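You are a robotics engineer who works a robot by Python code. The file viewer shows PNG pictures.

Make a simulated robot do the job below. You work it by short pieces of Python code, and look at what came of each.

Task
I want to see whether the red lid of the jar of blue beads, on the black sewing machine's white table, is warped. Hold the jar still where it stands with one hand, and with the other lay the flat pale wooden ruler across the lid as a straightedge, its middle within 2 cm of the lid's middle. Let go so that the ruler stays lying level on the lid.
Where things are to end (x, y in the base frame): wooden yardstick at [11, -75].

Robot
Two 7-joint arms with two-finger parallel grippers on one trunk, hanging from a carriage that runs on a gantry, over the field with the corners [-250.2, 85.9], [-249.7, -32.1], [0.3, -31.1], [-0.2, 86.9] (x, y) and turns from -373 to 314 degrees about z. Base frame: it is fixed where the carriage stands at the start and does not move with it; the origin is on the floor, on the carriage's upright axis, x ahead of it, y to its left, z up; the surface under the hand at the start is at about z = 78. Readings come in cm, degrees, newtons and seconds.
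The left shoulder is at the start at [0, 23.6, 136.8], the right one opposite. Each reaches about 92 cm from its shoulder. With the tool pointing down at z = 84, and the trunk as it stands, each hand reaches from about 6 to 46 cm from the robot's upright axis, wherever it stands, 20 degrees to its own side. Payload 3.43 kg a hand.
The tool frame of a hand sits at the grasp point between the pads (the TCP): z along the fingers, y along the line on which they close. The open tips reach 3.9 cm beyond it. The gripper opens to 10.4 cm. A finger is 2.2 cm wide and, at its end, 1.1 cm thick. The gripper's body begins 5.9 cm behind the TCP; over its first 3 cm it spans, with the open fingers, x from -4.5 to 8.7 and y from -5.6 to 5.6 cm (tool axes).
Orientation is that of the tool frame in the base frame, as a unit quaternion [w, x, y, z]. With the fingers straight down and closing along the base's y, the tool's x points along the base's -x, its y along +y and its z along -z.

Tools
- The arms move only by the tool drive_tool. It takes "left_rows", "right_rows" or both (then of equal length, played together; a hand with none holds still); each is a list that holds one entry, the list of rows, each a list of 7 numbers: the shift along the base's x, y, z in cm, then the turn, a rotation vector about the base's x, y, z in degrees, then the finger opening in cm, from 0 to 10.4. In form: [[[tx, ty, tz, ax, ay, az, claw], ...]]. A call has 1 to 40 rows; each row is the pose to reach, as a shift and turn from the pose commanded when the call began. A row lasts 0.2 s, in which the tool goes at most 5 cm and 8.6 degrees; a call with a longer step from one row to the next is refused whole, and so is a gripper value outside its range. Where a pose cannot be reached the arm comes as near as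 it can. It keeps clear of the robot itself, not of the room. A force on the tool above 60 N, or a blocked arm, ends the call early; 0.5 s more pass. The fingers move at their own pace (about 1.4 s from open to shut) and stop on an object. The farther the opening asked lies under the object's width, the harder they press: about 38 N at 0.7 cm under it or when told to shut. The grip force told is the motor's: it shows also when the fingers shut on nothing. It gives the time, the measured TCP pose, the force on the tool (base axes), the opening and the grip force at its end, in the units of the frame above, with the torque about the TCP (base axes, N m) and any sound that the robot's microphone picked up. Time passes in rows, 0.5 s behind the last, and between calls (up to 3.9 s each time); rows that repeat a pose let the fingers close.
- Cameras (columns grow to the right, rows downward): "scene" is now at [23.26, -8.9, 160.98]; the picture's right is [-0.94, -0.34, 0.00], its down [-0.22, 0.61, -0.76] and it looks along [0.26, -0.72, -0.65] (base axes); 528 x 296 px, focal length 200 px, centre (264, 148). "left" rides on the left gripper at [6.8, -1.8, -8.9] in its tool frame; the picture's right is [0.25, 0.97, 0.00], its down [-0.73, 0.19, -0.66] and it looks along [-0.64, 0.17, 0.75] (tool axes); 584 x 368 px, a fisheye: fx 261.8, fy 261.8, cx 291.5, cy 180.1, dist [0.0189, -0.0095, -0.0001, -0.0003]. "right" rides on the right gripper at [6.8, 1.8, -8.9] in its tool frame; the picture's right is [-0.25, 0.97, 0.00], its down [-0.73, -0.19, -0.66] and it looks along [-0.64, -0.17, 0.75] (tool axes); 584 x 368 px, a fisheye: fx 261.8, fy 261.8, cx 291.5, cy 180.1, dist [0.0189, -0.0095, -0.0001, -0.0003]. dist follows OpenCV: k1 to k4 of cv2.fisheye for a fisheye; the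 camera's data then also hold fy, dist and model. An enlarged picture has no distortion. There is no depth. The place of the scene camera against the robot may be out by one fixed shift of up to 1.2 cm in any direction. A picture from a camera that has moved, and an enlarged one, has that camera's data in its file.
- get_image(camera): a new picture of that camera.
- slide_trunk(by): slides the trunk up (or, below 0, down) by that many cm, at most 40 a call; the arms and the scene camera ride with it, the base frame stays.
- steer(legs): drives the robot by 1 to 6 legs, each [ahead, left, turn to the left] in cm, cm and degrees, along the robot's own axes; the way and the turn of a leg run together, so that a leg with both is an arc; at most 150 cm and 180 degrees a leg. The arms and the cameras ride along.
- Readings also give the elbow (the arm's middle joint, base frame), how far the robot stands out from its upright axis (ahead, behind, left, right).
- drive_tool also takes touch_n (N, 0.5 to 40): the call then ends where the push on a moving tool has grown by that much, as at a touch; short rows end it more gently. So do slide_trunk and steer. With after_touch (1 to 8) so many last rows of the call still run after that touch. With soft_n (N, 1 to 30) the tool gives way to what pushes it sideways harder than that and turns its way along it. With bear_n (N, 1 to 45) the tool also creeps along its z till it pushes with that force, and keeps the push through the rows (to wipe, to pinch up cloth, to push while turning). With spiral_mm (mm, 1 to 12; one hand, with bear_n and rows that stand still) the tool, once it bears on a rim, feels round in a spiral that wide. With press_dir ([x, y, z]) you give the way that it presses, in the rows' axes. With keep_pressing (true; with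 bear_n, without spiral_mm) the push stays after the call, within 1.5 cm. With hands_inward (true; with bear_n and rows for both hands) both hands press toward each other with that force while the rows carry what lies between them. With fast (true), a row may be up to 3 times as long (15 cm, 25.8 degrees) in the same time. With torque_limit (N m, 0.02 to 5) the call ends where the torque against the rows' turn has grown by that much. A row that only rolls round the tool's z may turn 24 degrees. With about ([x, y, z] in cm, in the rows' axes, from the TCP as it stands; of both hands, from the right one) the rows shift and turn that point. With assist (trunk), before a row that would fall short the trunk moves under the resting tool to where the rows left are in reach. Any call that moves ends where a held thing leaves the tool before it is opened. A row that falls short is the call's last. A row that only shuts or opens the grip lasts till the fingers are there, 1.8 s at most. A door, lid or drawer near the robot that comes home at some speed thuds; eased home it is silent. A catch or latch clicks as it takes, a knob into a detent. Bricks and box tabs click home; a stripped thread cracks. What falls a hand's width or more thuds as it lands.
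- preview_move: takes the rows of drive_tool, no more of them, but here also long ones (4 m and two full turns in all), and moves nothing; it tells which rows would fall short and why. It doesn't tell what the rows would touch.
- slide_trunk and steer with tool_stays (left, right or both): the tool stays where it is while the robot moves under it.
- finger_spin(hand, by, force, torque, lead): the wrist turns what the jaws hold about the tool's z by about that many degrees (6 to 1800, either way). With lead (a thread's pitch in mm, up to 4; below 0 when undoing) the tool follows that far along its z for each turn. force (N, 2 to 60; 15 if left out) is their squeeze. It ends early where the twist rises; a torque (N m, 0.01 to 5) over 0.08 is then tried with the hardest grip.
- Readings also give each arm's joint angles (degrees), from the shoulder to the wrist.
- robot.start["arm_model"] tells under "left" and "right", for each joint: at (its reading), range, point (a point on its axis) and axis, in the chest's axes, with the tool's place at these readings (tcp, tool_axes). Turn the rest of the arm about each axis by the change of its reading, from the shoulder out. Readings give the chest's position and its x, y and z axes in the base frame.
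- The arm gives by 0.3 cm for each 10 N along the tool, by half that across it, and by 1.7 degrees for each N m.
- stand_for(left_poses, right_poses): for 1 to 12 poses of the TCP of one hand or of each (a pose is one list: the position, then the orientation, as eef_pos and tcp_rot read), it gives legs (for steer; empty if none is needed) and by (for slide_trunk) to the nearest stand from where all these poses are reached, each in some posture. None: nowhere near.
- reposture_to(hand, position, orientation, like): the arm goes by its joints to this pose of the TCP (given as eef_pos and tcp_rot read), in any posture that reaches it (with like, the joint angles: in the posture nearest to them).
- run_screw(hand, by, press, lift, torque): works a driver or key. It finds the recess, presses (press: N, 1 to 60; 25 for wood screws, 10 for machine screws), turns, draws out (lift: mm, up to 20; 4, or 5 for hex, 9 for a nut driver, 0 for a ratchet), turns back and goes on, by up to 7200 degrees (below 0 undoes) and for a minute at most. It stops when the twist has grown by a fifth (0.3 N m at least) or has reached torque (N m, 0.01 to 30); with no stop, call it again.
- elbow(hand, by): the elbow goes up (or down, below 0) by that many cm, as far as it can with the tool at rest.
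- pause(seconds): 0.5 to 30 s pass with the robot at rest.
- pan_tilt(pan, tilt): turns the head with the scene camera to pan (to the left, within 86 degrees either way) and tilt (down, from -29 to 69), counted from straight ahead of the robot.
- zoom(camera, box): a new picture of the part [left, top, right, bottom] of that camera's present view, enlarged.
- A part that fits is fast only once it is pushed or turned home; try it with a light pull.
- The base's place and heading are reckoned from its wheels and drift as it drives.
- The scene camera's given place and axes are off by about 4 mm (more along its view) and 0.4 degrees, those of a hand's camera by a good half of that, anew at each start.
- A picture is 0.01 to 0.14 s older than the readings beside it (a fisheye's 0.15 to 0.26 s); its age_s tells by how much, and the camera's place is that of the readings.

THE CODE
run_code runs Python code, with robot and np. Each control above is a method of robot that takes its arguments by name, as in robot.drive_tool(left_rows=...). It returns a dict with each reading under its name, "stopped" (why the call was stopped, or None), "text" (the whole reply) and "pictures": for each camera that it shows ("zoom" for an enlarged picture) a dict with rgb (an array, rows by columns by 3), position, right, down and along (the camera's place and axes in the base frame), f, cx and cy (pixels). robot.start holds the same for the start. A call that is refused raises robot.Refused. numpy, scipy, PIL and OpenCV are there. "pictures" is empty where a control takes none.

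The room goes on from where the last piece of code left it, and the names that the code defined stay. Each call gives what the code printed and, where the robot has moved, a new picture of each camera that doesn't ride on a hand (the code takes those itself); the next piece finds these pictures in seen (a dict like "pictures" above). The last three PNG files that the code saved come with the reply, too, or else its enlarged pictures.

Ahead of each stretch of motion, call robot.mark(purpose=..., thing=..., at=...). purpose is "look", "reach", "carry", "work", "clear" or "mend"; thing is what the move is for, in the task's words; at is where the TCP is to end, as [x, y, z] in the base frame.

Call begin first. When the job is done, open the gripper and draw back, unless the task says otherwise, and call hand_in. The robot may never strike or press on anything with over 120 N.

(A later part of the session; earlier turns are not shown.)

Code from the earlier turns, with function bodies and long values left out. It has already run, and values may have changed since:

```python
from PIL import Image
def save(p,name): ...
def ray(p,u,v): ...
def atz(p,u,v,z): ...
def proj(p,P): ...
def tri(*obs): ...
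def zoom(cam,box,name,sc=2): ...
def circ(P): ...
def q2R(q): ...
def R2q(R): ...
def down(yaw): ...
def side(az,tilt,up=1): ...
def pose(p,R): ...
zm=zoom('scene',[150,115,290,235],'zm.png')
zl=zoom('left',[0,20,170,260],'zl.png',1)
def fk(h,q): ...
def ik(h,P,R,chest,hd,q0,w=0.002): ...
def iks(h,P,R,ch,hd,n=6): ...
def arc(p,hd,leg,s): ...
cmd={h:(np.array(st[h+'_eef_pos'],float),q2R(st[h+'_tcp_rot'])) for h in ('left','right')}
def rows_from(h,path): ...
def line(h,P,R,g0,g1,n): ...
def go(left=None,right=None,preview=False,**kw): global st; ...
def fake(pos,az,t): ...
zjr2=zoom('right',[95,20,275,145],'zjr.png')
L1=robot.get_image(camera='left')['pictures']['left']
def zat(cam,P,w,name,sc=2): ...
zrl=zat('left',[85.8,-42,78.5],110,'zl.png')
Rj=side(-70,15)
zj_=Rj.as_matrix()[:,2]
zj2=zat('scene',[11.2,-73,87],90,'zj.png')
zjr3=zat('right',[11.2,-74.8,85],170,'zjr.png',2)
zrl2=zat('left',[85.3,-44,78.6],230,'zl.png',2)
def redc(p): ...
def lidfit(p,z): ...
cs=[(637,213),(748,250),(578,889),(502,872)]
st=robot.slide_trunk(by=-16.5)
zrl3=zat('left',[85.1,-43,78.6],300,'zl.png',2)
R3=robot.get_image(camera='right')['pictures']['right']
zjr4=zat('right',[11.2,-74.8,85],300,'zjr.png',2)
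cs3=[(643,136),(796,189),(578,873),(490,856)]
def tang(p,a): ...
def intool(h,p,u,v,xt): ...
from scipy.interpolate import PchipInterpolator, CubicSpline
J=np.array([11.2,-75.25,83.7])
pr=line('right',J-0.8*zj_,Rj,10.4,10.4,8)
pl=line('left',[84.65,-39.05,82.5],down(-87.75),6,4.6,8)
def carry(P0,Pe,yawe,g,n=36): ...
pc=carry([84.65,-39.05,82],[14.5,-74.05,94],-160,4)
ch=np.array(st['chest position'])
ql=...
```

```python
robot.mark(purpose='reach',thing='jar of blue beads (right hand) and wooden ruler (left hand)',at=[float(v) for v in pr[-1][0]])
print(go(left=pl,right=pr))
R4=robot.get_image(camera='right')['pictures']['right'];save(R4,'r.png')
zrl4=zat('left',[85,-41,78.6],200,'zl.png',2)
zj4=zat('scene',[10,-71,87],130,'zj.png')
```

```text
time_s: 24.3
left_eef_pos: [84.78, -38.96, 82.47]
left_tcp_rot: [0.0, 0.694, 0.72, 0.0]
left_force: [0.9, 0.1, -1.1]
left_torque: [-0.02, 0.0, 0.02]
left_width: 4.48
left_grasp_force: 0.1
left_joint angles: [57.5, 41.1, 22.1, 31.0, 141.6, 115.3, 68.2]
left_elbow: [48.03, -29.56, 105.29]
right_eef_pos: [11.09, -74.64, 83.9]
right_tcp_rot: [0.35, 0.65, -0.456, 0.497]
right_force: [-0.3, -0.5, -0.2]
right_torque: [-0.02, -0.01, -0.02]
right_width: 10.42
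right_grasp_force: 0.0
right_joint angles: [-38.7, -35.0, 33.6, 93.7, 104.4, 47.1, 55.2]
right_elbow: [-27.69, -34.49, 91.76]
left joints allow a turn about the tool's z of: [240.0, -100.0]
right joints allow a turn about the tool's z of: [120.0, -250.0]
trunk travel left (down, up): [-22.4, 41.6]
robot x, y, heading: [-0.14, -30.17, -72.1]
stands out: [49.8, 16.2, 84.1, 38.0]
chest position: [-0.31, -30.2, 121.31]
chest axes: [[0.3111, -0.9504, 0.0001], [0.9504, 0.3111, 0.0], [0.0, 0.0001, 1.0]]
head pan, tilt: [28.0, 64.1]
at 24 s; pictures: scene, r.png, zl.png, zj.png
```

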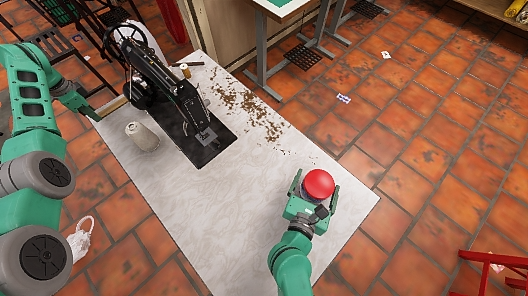

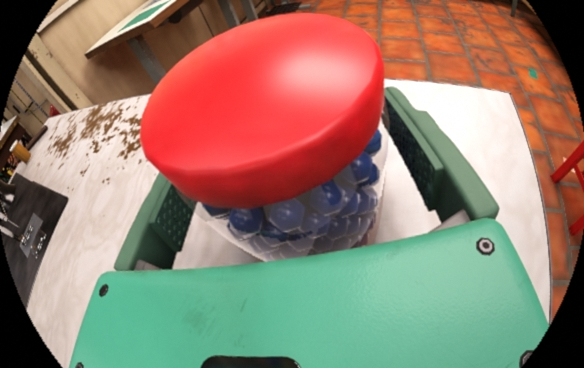

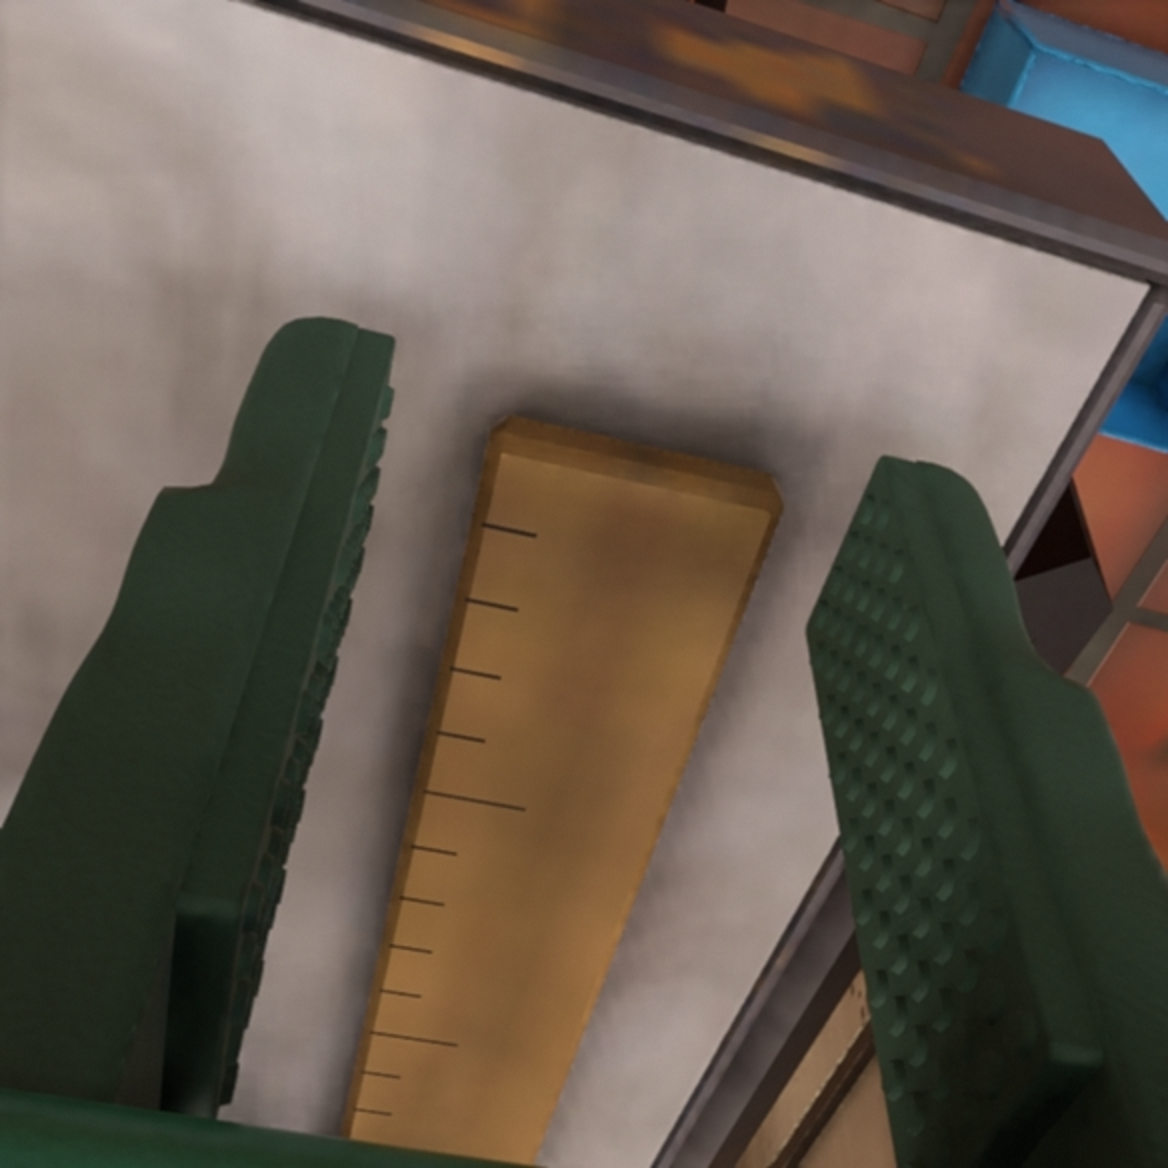

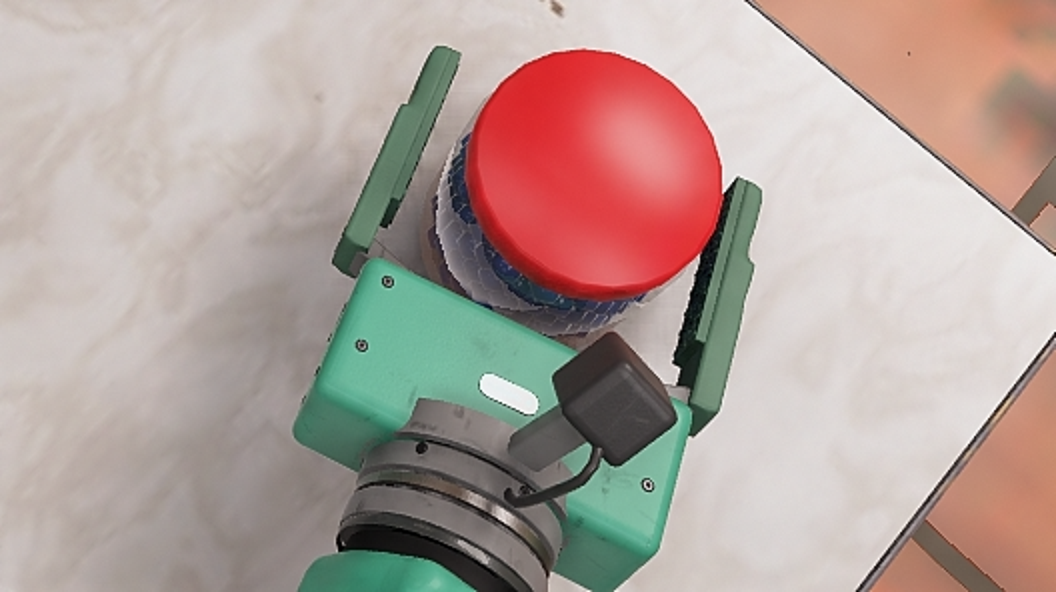

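```python
L4=robot.get_image(camera='left')['pictures']['left'];Image.fromarray(L4['rgb'].astype(np.uint8)).resize((1168,736),Image.BICUBIC).save('l.png')
zs4=zat('scene',[85,-50,79],100,'zr.png')
zrl5=zat('left',[85,-44,78.6],260,'zl.png',2)
for z in (78.5,78.8):
    print([atz(zrl4,u,v,z) for u,v in [(500,453),(768,511),(525,809),(457,1045),(345,1135),(541,1163)]])
print(atz(zrl4,1150,285,77.92))
print(st['text'])
```

```text
[array([ 83.61, -39.54,  78.5 ]), array([ 86.52, -39.39,  78.5 ]), array([ 85.12, -44.41,  78.5 ]), array([ 85.36, -49.48,  78.5 ]), array([ 84.14, -52.33,  78.5 ]), array([ 87.38, -52.21,  78.5 ])]
[array([ 83.59, -39.37,  78.8 ]), array([ 86.43, -39.23,  78.8 ]), array([ 85.07, -44.13,  78.8 ]), array([ 85.3 , -49.08,  78.8 ]), array([ 84.1 , -51.86,  78.8 ]), array([ 87.27, -51.75,  78.8 ])]
[ 89.4  -36.18  77.92]
time_s: 24.3
left_eef_pos: [84.78, -38.96, 82.47]
left_tcp_rot: [0.0, 0.694, 0.72, 0.0]
left_force: [0.9, 0.1, -1.1]
left_torque: [-0.02, 0.0, 0.02]
left_width: 4.48
left_grasp_force: 0.1
left_joint angles: [57.5, 41.1, 22.1, 31.0, 141.6, 115.3, 68.2]
left_elbow: [48.03, -29.56, 105.29]
right_eef_pos: [11.09, -74.64, 83.9]
right_tcp_rot: [0.35, 0.65, -0.456, 0.497]
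right_force: [-0.3, -0.5, -0.2]
right_torque: [-0.02, -0.01, -0.02]
right_width: 10.42
right_grasp_force: 0.0
right_joint angles: [-38.7, -35.0, 33.6, 93.7, 104.4, 47.1, 55.2]
right_elbow: [-27.69, -34.49, 91.76]
left joints allow a turn about the tool's z of: [240.0, -100.0]
right joints allow a turn about the tool's z of: [120.0, -250.0]
trunk travel left (down, up): [-22.4, 41.6]
robot x, y, heading: [-0.14, -30.17, -72.1]
stands out: [49.8, 16.2, 84.1, 38.0]
chest position: [-0.31, -30.2, 121.31]
chest axes: [[0.3111, -0.9504, 0.0001], [0.9504, 0.3111, 0.0], [0.0, 0.0001, 1.0]]
head pan, tilt: [28.0, 64.1]
at 24 s; pictures: l.png, zr.png, zl.png
```

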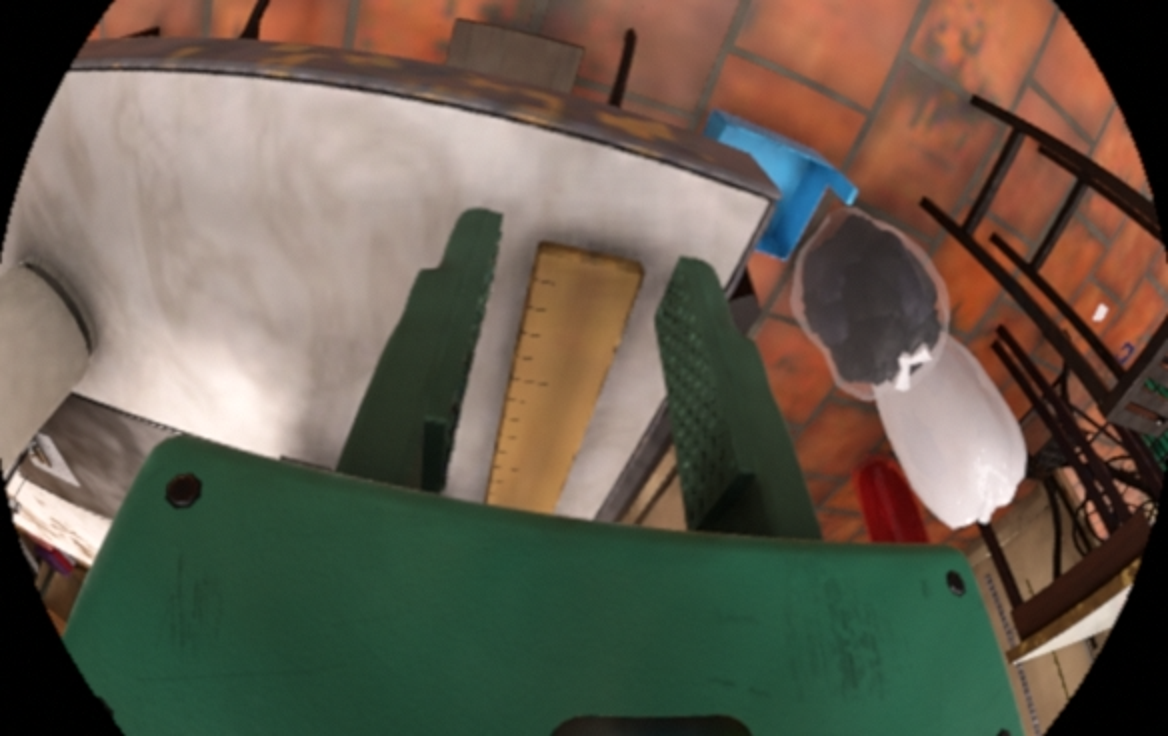

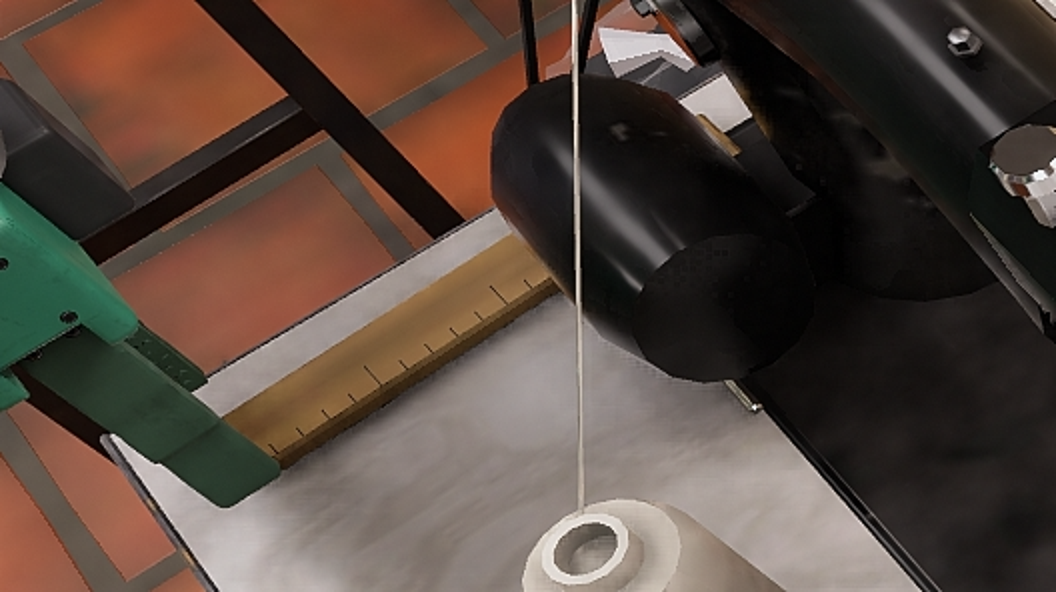

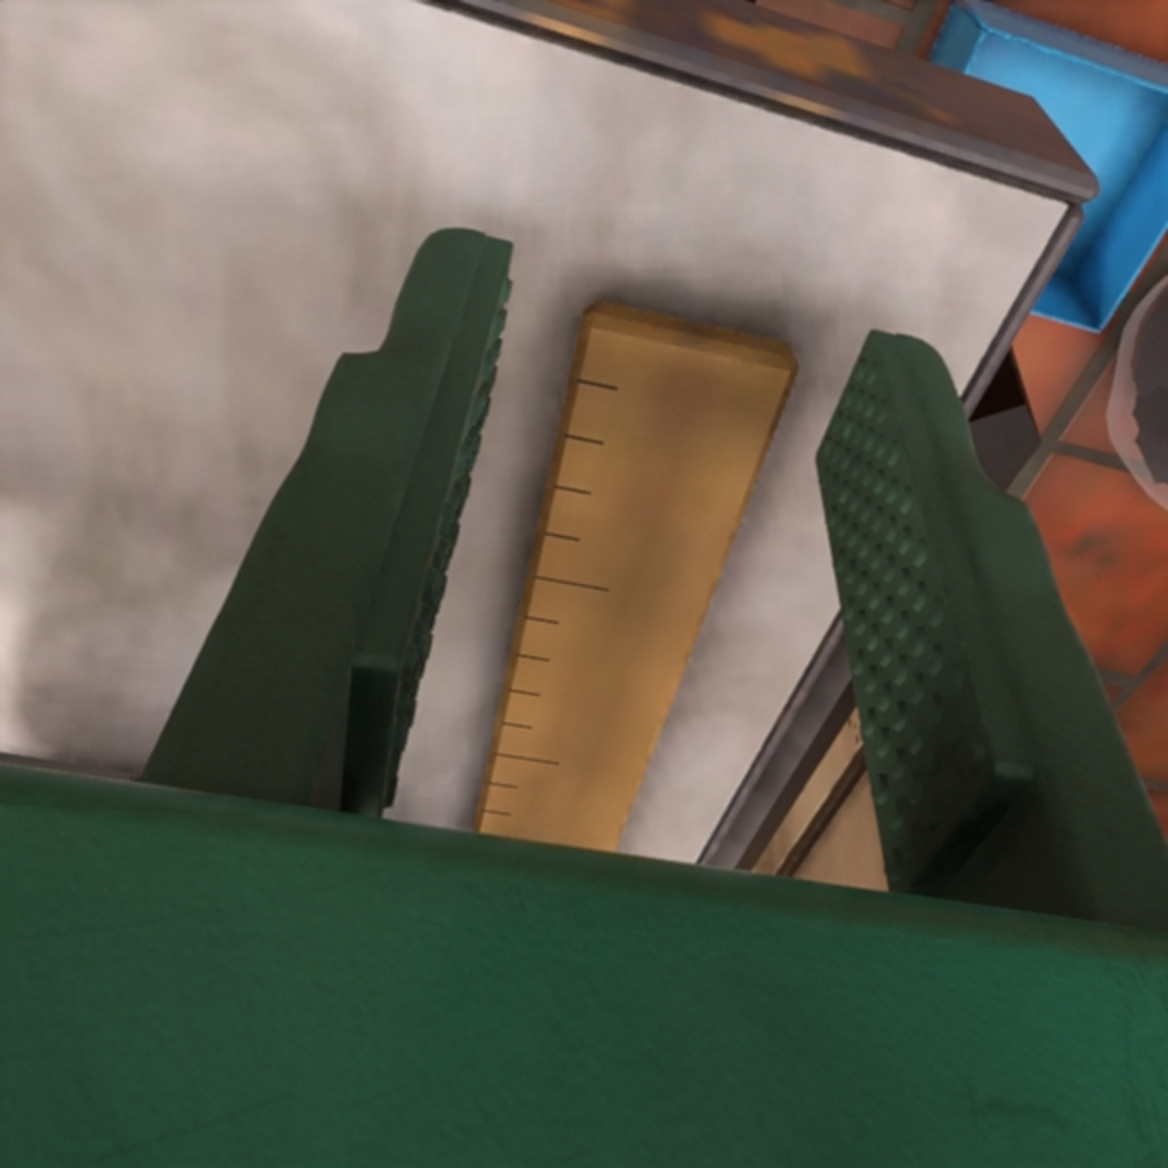

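```python
for h in ('left','right'): cmd[h]=(np.array(st[h+'_eef_pos'],float),q2R(st[h+'_tcp_rot']))
print(intool('left',zrl4,395,337,3.9),intool('left',zrl4,880,457,3.9),intool('left',zrl4,807,632,3.9))
print('far end',atz(zs4,718,133,78.5),'lid',lidfit(zj4,88.5))
pl=line('left',[85.2,-45,82.25],down(-87.1),4.6,4.6,6)
pr=[(cmd['right'][0],cmd['right'][1],g) for g in (9.8,9.3,8.9,8.5,8.1,8.1)]
pv=go(left=pl+[(np.array([85.2,-45,81.5]),down(-87.1),4.6)],preview=True);print(pv)
if pv.startswith('every'):
    robot.mark(purpose='reach',thing='wooden ruler (left hand); the right hand closes on the jar of blue beads',at=[85.2,-45,82])
    print(go(left=pl,right=pr))
    zrl5=zat('left',[85.3,-45,78.6],260,'zl.png',2)
    zs5=zat('scene',[85,-46,79],90,'zr.png')
    zj5=zat('scene',[10,-71,87],130,'zj.png');print(lidfit(zj5,88.5))
```

```text
[ 0.49 -2.43  3.9 ] [0.45 2.61 3.9 ] [-1.86  2.65  3.9 ]
far end [ 87.87 -59.16  78.5 ] lid (array([ 11.24, -75.52,   4.21]), np.float64(0.029950501721931033))
every row is in reach
time_s: 25.9
left_eef_pos: [85.17, -44.98, 82.3]
left_tcp_rot: [-0.002, 0.69, 0.724, 0.0]
left_force: [-0.7, 0.2, 0.9]
left_torque: [0.0, 0.01, -0.01]
left_width: 4.48
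left_grasp_force: 0.1
left_joint angles: [52.5, 52.9, 11.7, 24.6, 145.1, 108.6, 77.1]
left_elbow: [49.59, -32.78, 107.66]
right_eef_pos: [11.12, -74.66, 83.89]
right_tcp_rot: [0.349, 0.65, -0.455, 0.498]
right_force: [0.8, -0.9, -0.3]
right_torque: [0.03, 0.0, -0.01]
right_width: 8.44
right_grasp_force: 14.1
right_joint angles: [-38.7, -34.9, 33.6, 93.6, 104.4, 47.1, 55.2]
right_elbow: [-27.58, -34.34, 91.51]
left joints allow a turn about the tool's z of: [250.0, -90.0]
right joints allow a turn about the tool's z of: [120.0, -250.0]
trunk travel left (down, up): [-22.4, 41.6]
robot x, y, heading: [-0.14, -30.17, -72.1]
stands out: [49.5, 16.1, 82.6, 38.0]
chest position: [-0.31, -30.19, 121.31]
chest axes: [[0.3111, -0.9504, 0.0], [0.9504, 0.3111, 0.0], [0.0, 0.0, 1.0]]
head pan, tilt: [28.0, 64.1]
(array([ 11.26, -75.47,   4.21]), np.float64(0.02254743627593392))
at 26 s; pictures: scene, zl.png, zr.png, zj.png
```

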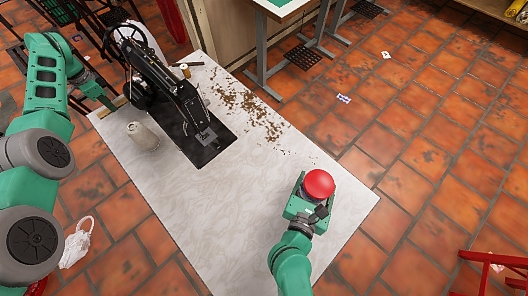

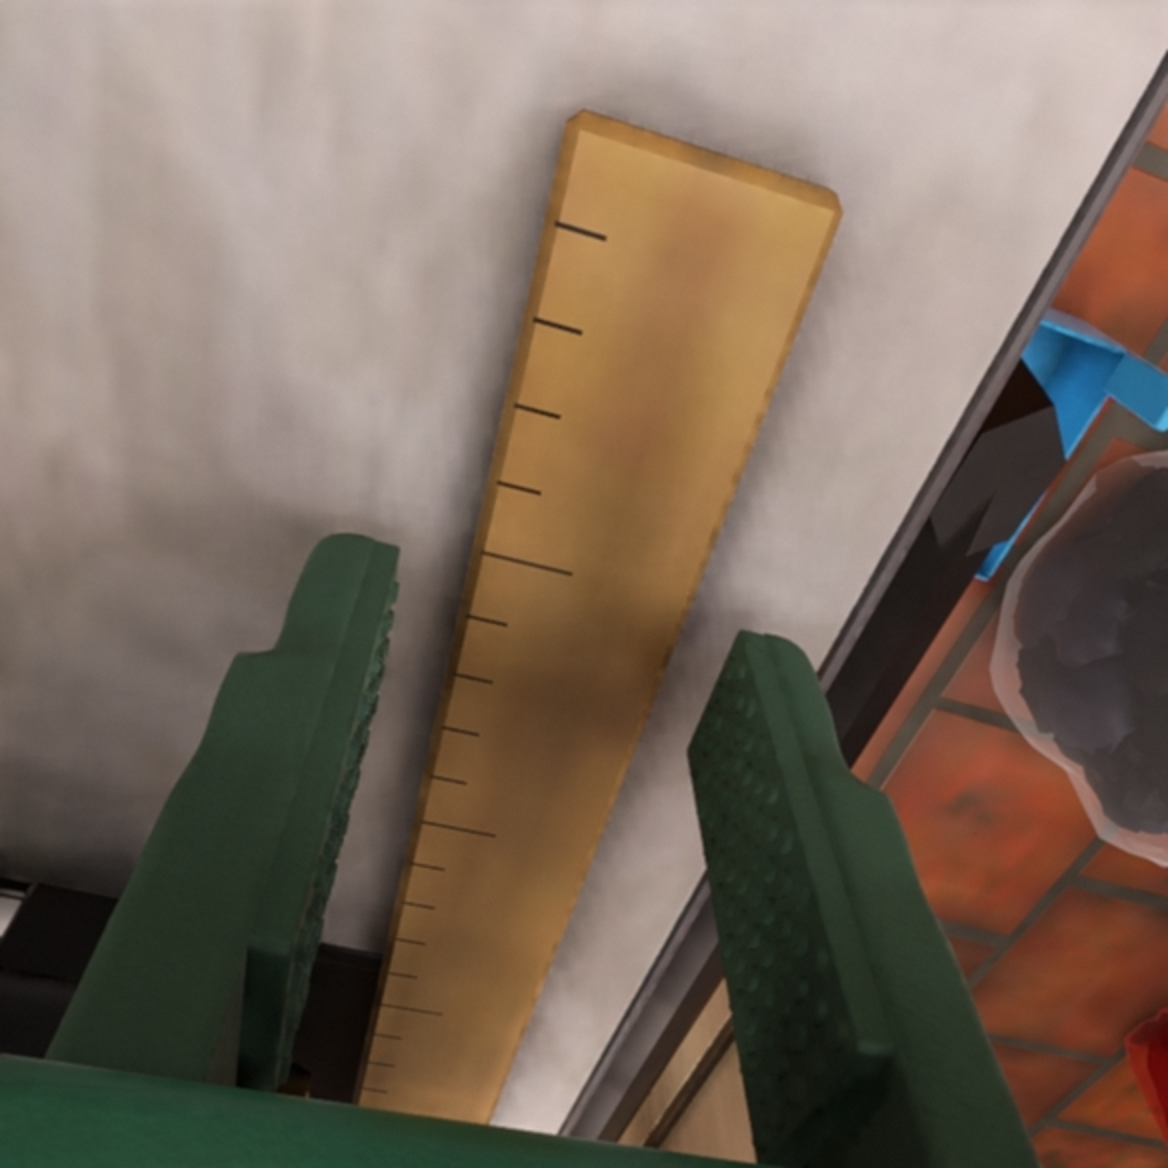

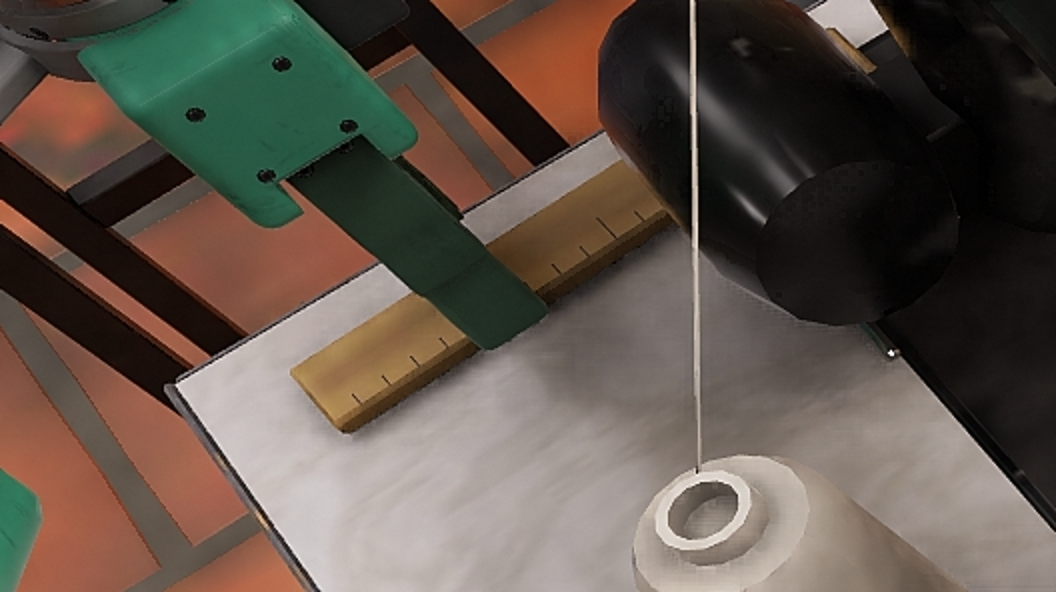

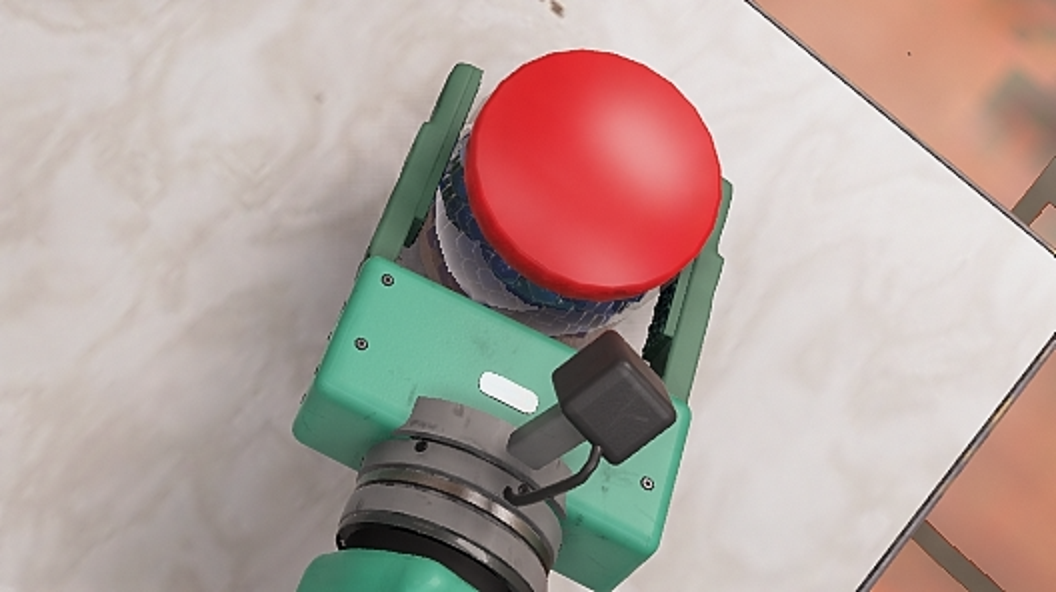

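```python
P,R=cmd['left']
robot.mark(purpose='reach',thing='wooden ruler',at=[85.25,-45,81.9])
print(go(left=[(P+[min(i,3)*0.02,0,-0.12*i],R,4.6) for i in range(1,12)],touch_n=3.5))
zrl6=zat('left',[85.3,-45,78.6],200,'zl.png',2)
zs6=zat('scene',[85,-46,79],90,'zr.png')
```

```text
time_s: 28.5
left_eef_pos: [85.01, -44.92, 80.9]
left_tcp_rot: [0.0, 0.69, 0.724, 0.0]
left_force: [0.0, -0.3, -0.7]
left_torque: [-0.01, -0.02, 0.06]
left_width: 4.48
left_grasp_force: 0.0
left_joint angles: [52.6, 54.7, 8.8, 23.6, 146.6, 105.6, 78.6]
left_elbow: [49.92, -32.79, 107.94]
right_eef_pos: [11.12, -74.66, 83.89]
right_tcp_rot: [0.349, 0.65, -0.455, 0.498]
right_force: [-0.1, -0.4, 0.3]
right_torque: [-0.05, 0.02, -0.04]
right_width: 8.44
right_grasp_force: 14.3
right_joint angles: [-38.7, -34.9, 33.6, 93.6, 104.4, 47.1, 55.2]
right_elbow: [-27.58, -34.34, 91.51]
left joints allow a turn about the tool's z of: [250.0, -90.0]
trunk travel left (down, up): [-22.4, 41.6]
robot x, y, heading: [-0.14, -30.17, -72.1]
stands out: [49.5, 16.1, 82.7, 38.0]
chest position: [-0.31, -30.19, 121.31]
chest axes: [[0.3111, -0.9504, 0.0], [0.9504, 0.3111, 0.0], [0.0, 0.0, 1.0]]
head pan, tilt: [28.0, 64.1]
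at 29 s; pictures: scene, zl.png, zr.png
```

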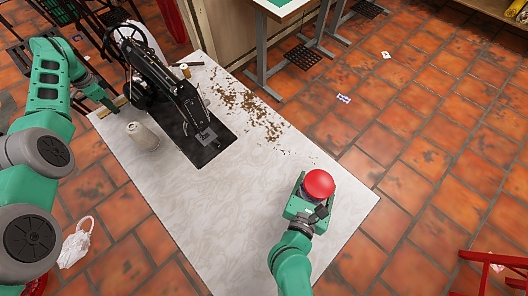

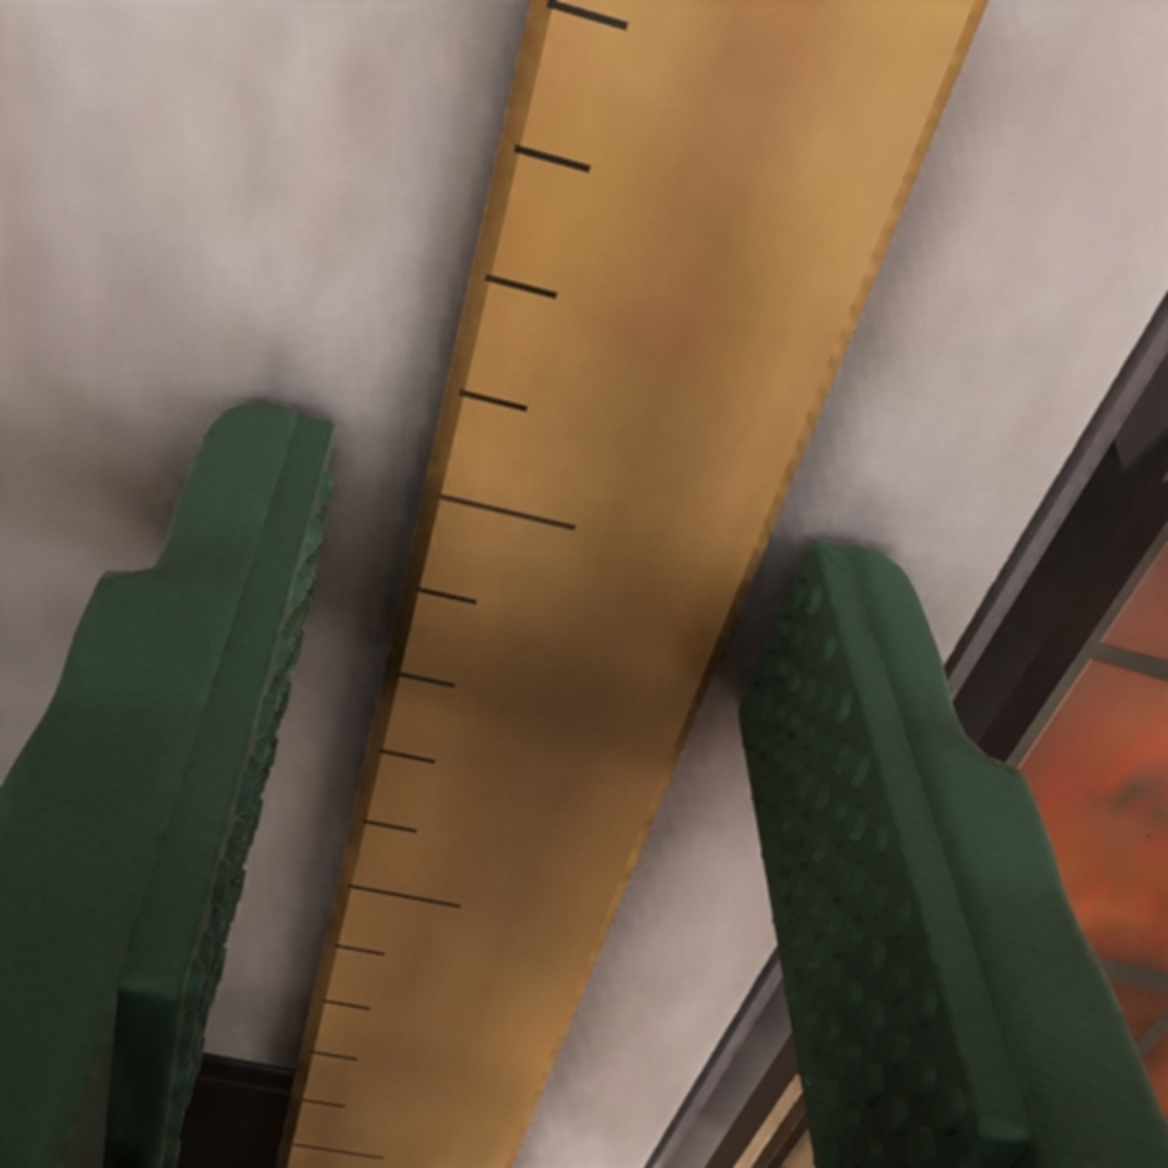

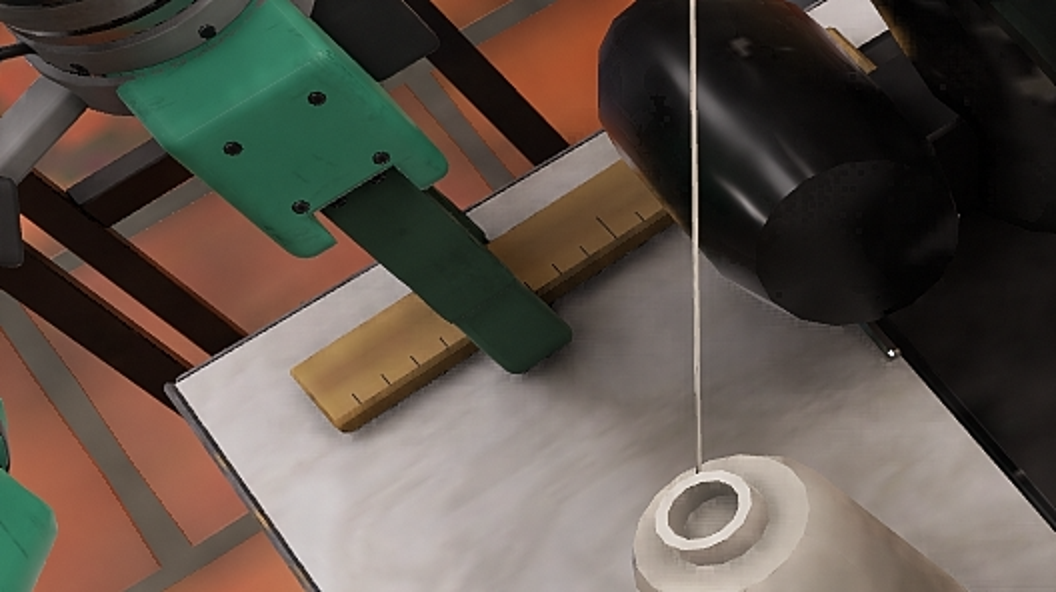

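```python
cmdL=cmd['left']
PL=(np.array(st['left_eef_pos']),q2R(st['left_tcp_rot']))
def it(p,u,v,zt,PR=None):
    o,d=ray(p,u,v);P,R=PR or PL;o=R.inv().apply(o-P);d=R.inv().apply(d);return o+d*(zt-o[2])/d[2]
print('cam in tool',PL[1].inv().apply(zrl6['position']-PL[0]))
L6=robot.get_image(camera='left')['pictures']['left']
for zt in (2,2.3,2.6,2.9,3.2,3.5,3.9):
    a,b,c=it(zrl6,333,423,zt),it(zrl6,814,541,zt),it(zrl6,739,710,zt)
    a2,b2=it(L6,199,87,zt),it(L6,383,132,zt)
    print(zt,'gap',(b-a)[1].round(2),'open gap',(b2-a2)[1].round(2),'x',b[0].round(2),c[0].round(2),'mid',((a+b)/2)[1].round(2),'| ticks1-10',np.linalg.norm(it(zrl6,549,3,zt)-it(zrl6,349,886,zt)).round(2),'10-15',np.linalg.norm(it(zrl6,293,1144,zt)-it(zrl6,349,886,zt)).round(2),'edges',it(zrl6,423,500,zt)[1].round(2),it(zrl6,760,560,zt)[1].round(2))
print(tri((zrl5,578,130),(zrl4,500,453),(zs6,337,419)),tri((zrl5,578,130),(zrl4,500,453)),tri((zrl5,583,110),(zrl4,512,417)))
print(tri((zrl5,572,574),(zrl4,525,809),(zrl6,575,527)),tri((zrl5,495,835),(zrl4,457,1045),(zrl6,460,906)))
Image.fromarray(L1['rgb'].astype(np.uint8)).crop((150,60,442,244)).resize((1168,736),Image.BICUBIC).save('l.png')
zs7=zat('scene',[84,-43,78.5],45,'zr.png')
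```

```text
cam in tool [ 6.75 -1.77 -9.03]
2 gap 4.36 open gap 9.12 x 1.32 -0.63 mid -0.08 | ticks1-10 8.8 10-15 4.88 edges -1.39 1.69
2.3 gap 4.48 open gap 9.37 x 1.17 -0.83 mid -0.04 | ticks1-10 9.04 10-15 5.01 edges -1.38 1.79
2.6 gap 4.6 open gap 9.62 x 1.02 -1.03 mid 0.01 | ticks1-10 9.27 10-15 5.14 edges -1.37 1.88
2.9 gap 4.71 open gap 9.87 x 0.88 -1.23 mid 0.05 | ticks1-10 9.51 10-15 5.27 edges -1.36 1.97
3.2 gap 4.83 open gap 10.12 x 0.73 -1.43 mid 0.1 | ticks1-10 9.75 10-15 5.41 edges -1.35 2.07
3.5 gap 4.95 open gap 10.36 x 0.58 -1.63 mid 0.14 | ticks1-10 9.99 10-15 5.54 edges -1.34 2.16
3.9 gap 5.11 open gap 10.7 x 0.38 -1.9 mid 0.21 | ticks1-10 10.31 10-15 5.72 edges -1.32 2.29
(array([ 83.58, -39.26,  79.6 ]), [np.float64(0.14448141674158768), np.float64(0.30338471605596834), np.float64(0.3459161290941562)]) (array([ 83.53, -39.33,  78.87]), [np.float64(0.057567853914302344), np.float64(0.057567853914281014)]) (array([ 83.57, -39.19,  78.34]), [np.float64(0.07703083501994823), np.float64(0.07703083501994816)])
(array([ 84.98, -44.03,  78.9 ]), [np.float64(0.04063553411319292), np.float64(0.06954046597036953), np.float64(0.0343862550739605)]) (array([ 85.2 , -48.88,  78.94]), [np.float64(0.03966572439699358), np.float64(0.06627198728846113), np.float64(0.031114249221205537)])
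at 29 s; pictures: l.png, zr.png
```

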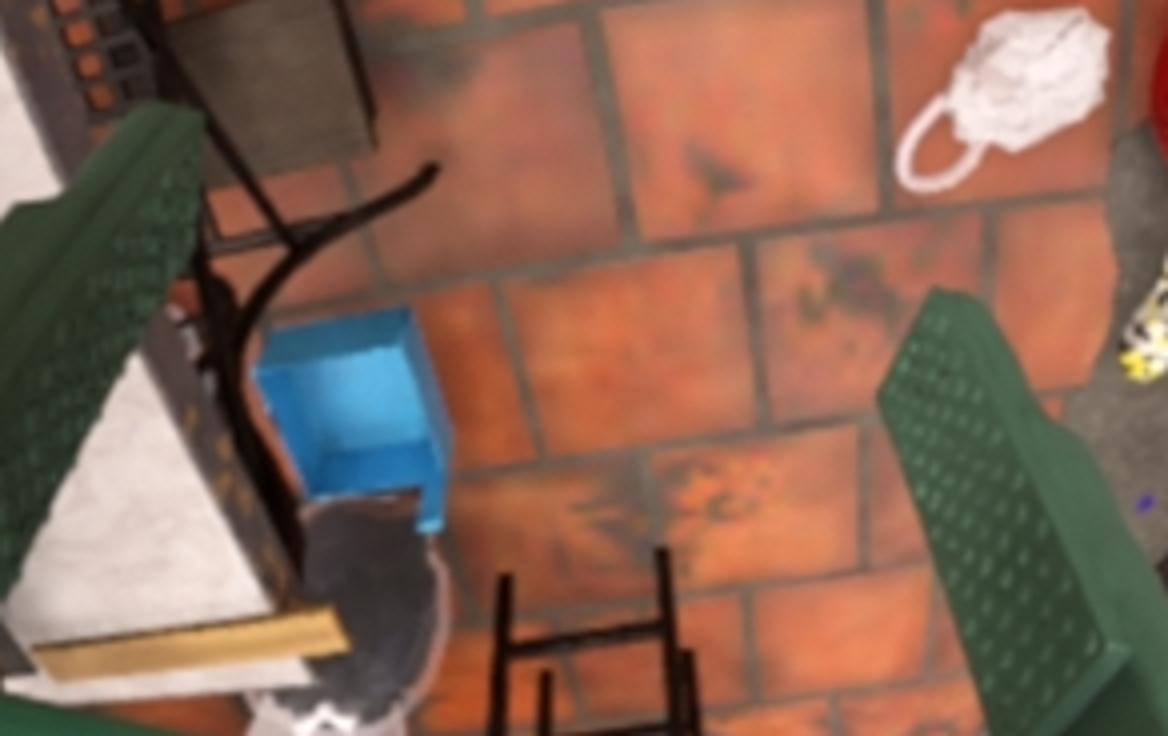

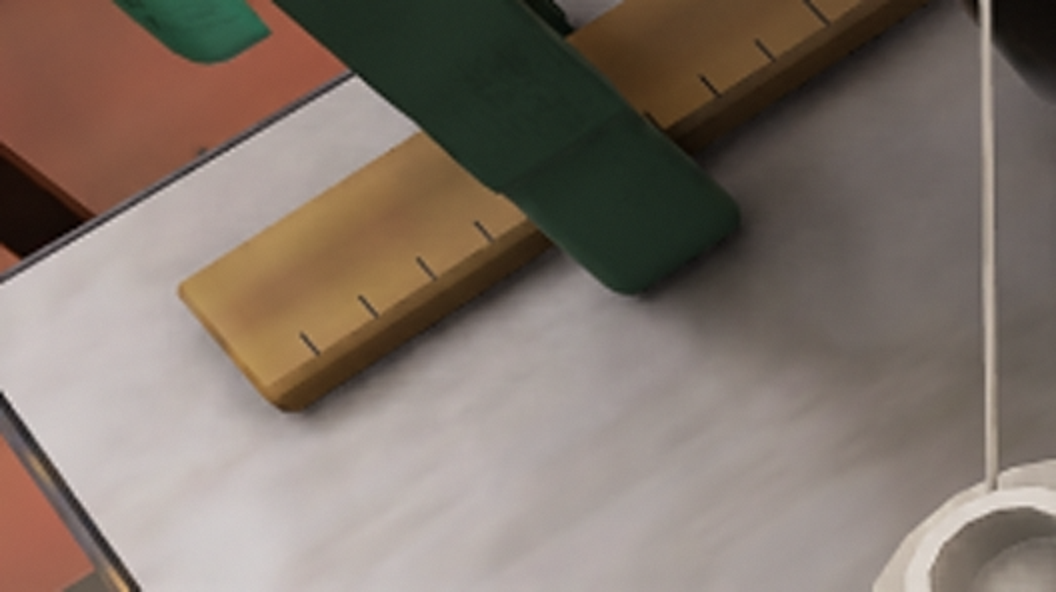

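```python
cmd['left']=PL;P,R=PL
robot.mark(purpose='reach',thing='wooden ruler',at=[85.22,-44.9,80.6])
print(go(left=[(P+[0.21,0,-0.07*i],R,3.7) for i in range(1,13)],touch_n=3))
PL=(np.array(st['left_eef_pos']),q2R(st['left_tcp_rot']))
zrl6=zat('left',[85.3,-45,78.6],200,'zl.png',2)
zs7=zat('scene',[84,-43,78.5],45,'zr.png')
```

```text
time_s: 30.2
left_eef_pos: [85.36, -45.01, 80.75]
left_tcp_rot: [0.0, 0.689, 0.725, 0.001]
left_force: [-0.2, -0.3, 0.4]
left_torque: [0.0, -0.02, 0.02]
left_width: 3.68
left_grasp_force: 0.0
left_joint angles: [52.7, 56.8, 6.9, 22.5, 147.3, 104.2, 79.5]
left_elbow: [50.15, -32.94, 108.37]
right_eef_pos: [11.12, -74.66, 83.89]
right_tcp_rot: [0.35, 0.65, -0.455, 0.498]
right_force: [1.0, 0.2, -0.1]
right_torque: [0.05, 0.04, -0.07]
right_width: 8.44
right_grasp_force: 13.5
right_joint angles: [-38.7, -34.9, 33.6, 93.6, 104.4, 47.1, 55.2]
right_elbow: [-27.58, -34.34, 91.51]
left joints allow a turn about the tool's z of: [250.0, -90.0]
trunk travel left (down, up): [-22.5, 41.5]
robot x, y, heading: [-0.14, -30.17, -72.1]
stands out: [49.5, 16.1, 82.9, 38.0]
chest position: [-0.31, -30.19, 121.31]
chest axes: [[0.3111, -0.9504, 0.0], [0.9504, 0.3111, 0.0], [0.0, 0.0, 1.0]]
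head pan, tilt: [28.0, 64.1]
stopped in row 6 (left hand): the force on the tool changed by as much as was asked; the commanded pose now lies on the row's line, as far along as the tool got
at 30 s; pictures: scene, zl.png, zr.png
```

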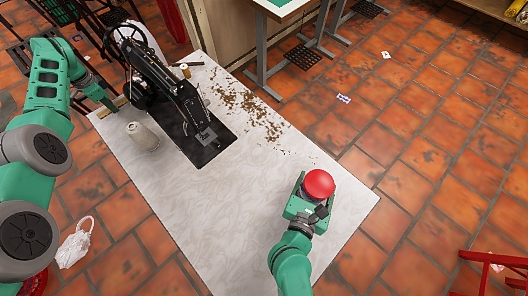

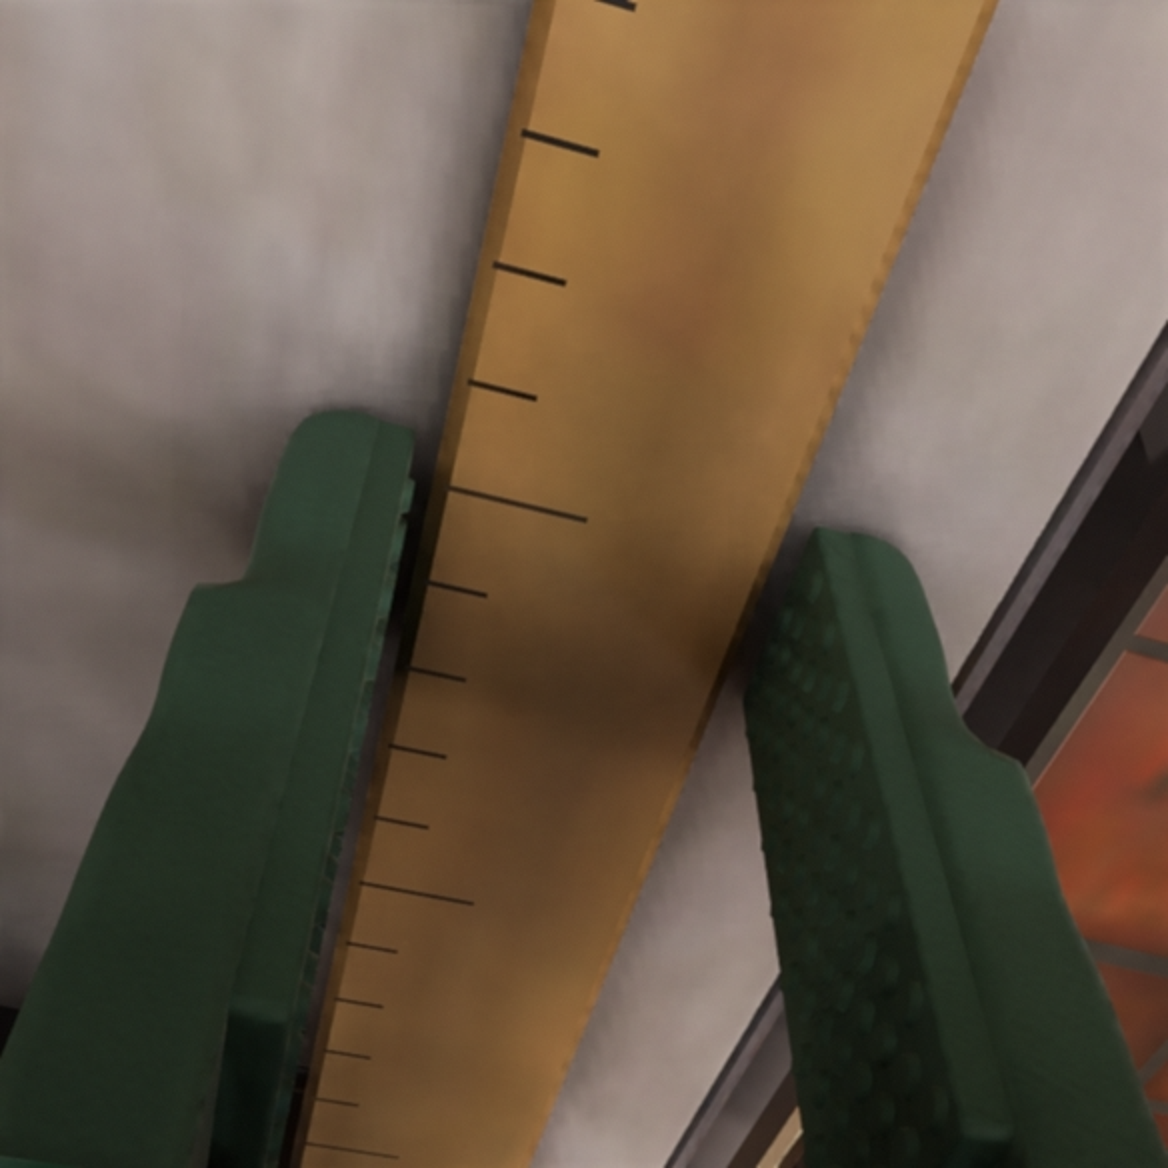

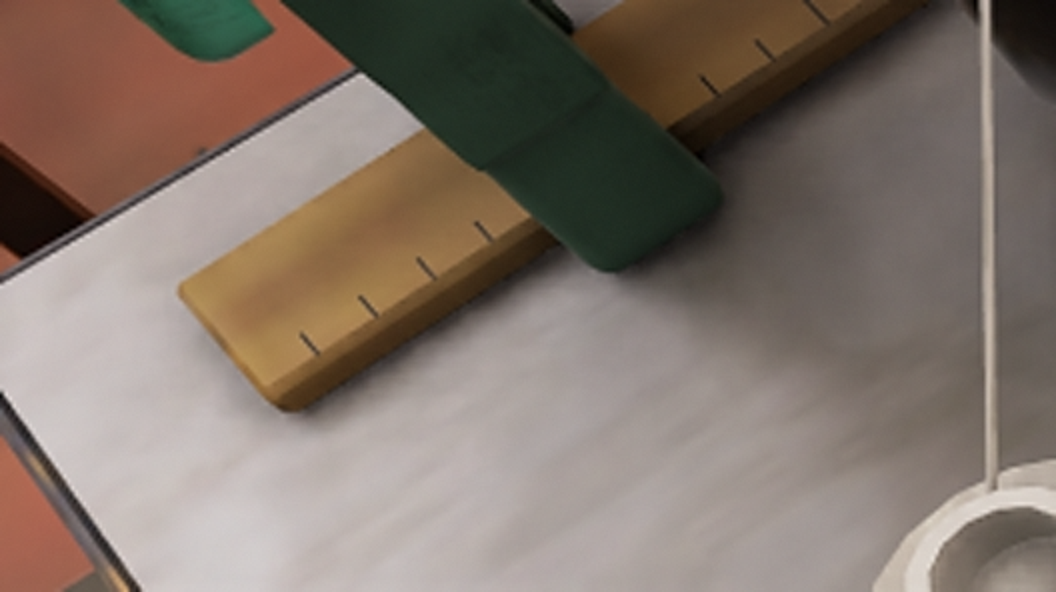

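```python
P,R=cmd['left']
robot.mark(purpose='reach',thing='wooden ruler',at=[85.3,-45,80.7])
print(go(left=[(P+[-0.04,0,-0.02],R,3.0),(P+[-0.06,0,-0.06],R,2.0),(P+[-0.06,0,-0.06],R,2.0)]))
PL=(np.array(st['left_eef_pos']),q2R(st['left_tcp_rot']));PG=PL
zrl7=zat('left',[85.3,-45,78.6],280,'zl.png',2)
zs7=zat('scene',[84,-46,78.5],80,'zr.png')
L7=robot.get_image(camera='left')['pictures']['left']
print('thread top',tri((zm,411,146),(zl,0,290)),'thread line', [atz(zs6,693,0,z) for z in (90,95,100)])
```

```text
time_s: 31.5
left_eef_pos: [85.35, -45.0, 80.71]
left_tcp_rot: [0.0, 0.689, 0.725, 0.001]
left_force: [0.4, -0.5, -0.4]
left_torque: [0.0, 0.0, 0.02]
left_width: 3.22
left_grasp_force: 35.3
left_joint angles: [52.7, 56.8, 6.8, 22.5, 147.3, 104.1, 79.5]
left_elbow: [50.15, -32.94, 108.37]
right_eef_pos: [11.12, -74.66, 83.89]
right_tcp_rot: [0.35, 0.65, -0.456, 0.497]
right_force: [-0.4, 0.0, 0.4]
right_torque: [-0.03, -0.06, 0.01]
right_width: 8.44
right_grasp_force: 14.4
right_joint angles: [-38.7, -34.9, 33.6, 93.6, 104.4, 47.1, 55.2]
right_elbow: [-27.58, -34.34, 91.51]
left joints allow a turn about the tool's z of: [250.0, -90.0]
trunk travel left (down, up): [-22.5, 41.5]
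robot x, y, heading: [-0.14, -30.17, -72.1]
stands out: [49.5, 16.1, 82.9, 38.0]
chest position: [-0.31, -30.19, 121.31]
chest axes: [[0.3111, -0.9504, 0.0], [0.9504, 0.3111, 0.0], [0.0, 0.0, 1.0]]
head pan, tilt: [28.0, 64.1]
thread top (array([ 82.91, -73.43,  93.53]), [np.float64(1.9799518267740304), np.float64(1.979951826774019)]) thread line [array([ 78.76, -55.82,  90.  ]), array([ 72.22, -55.64,  95.  ]), array([ 65.68, -55.47, 100.  ])]
at 32 s; pictures: scene, zl.png, zr.png
```

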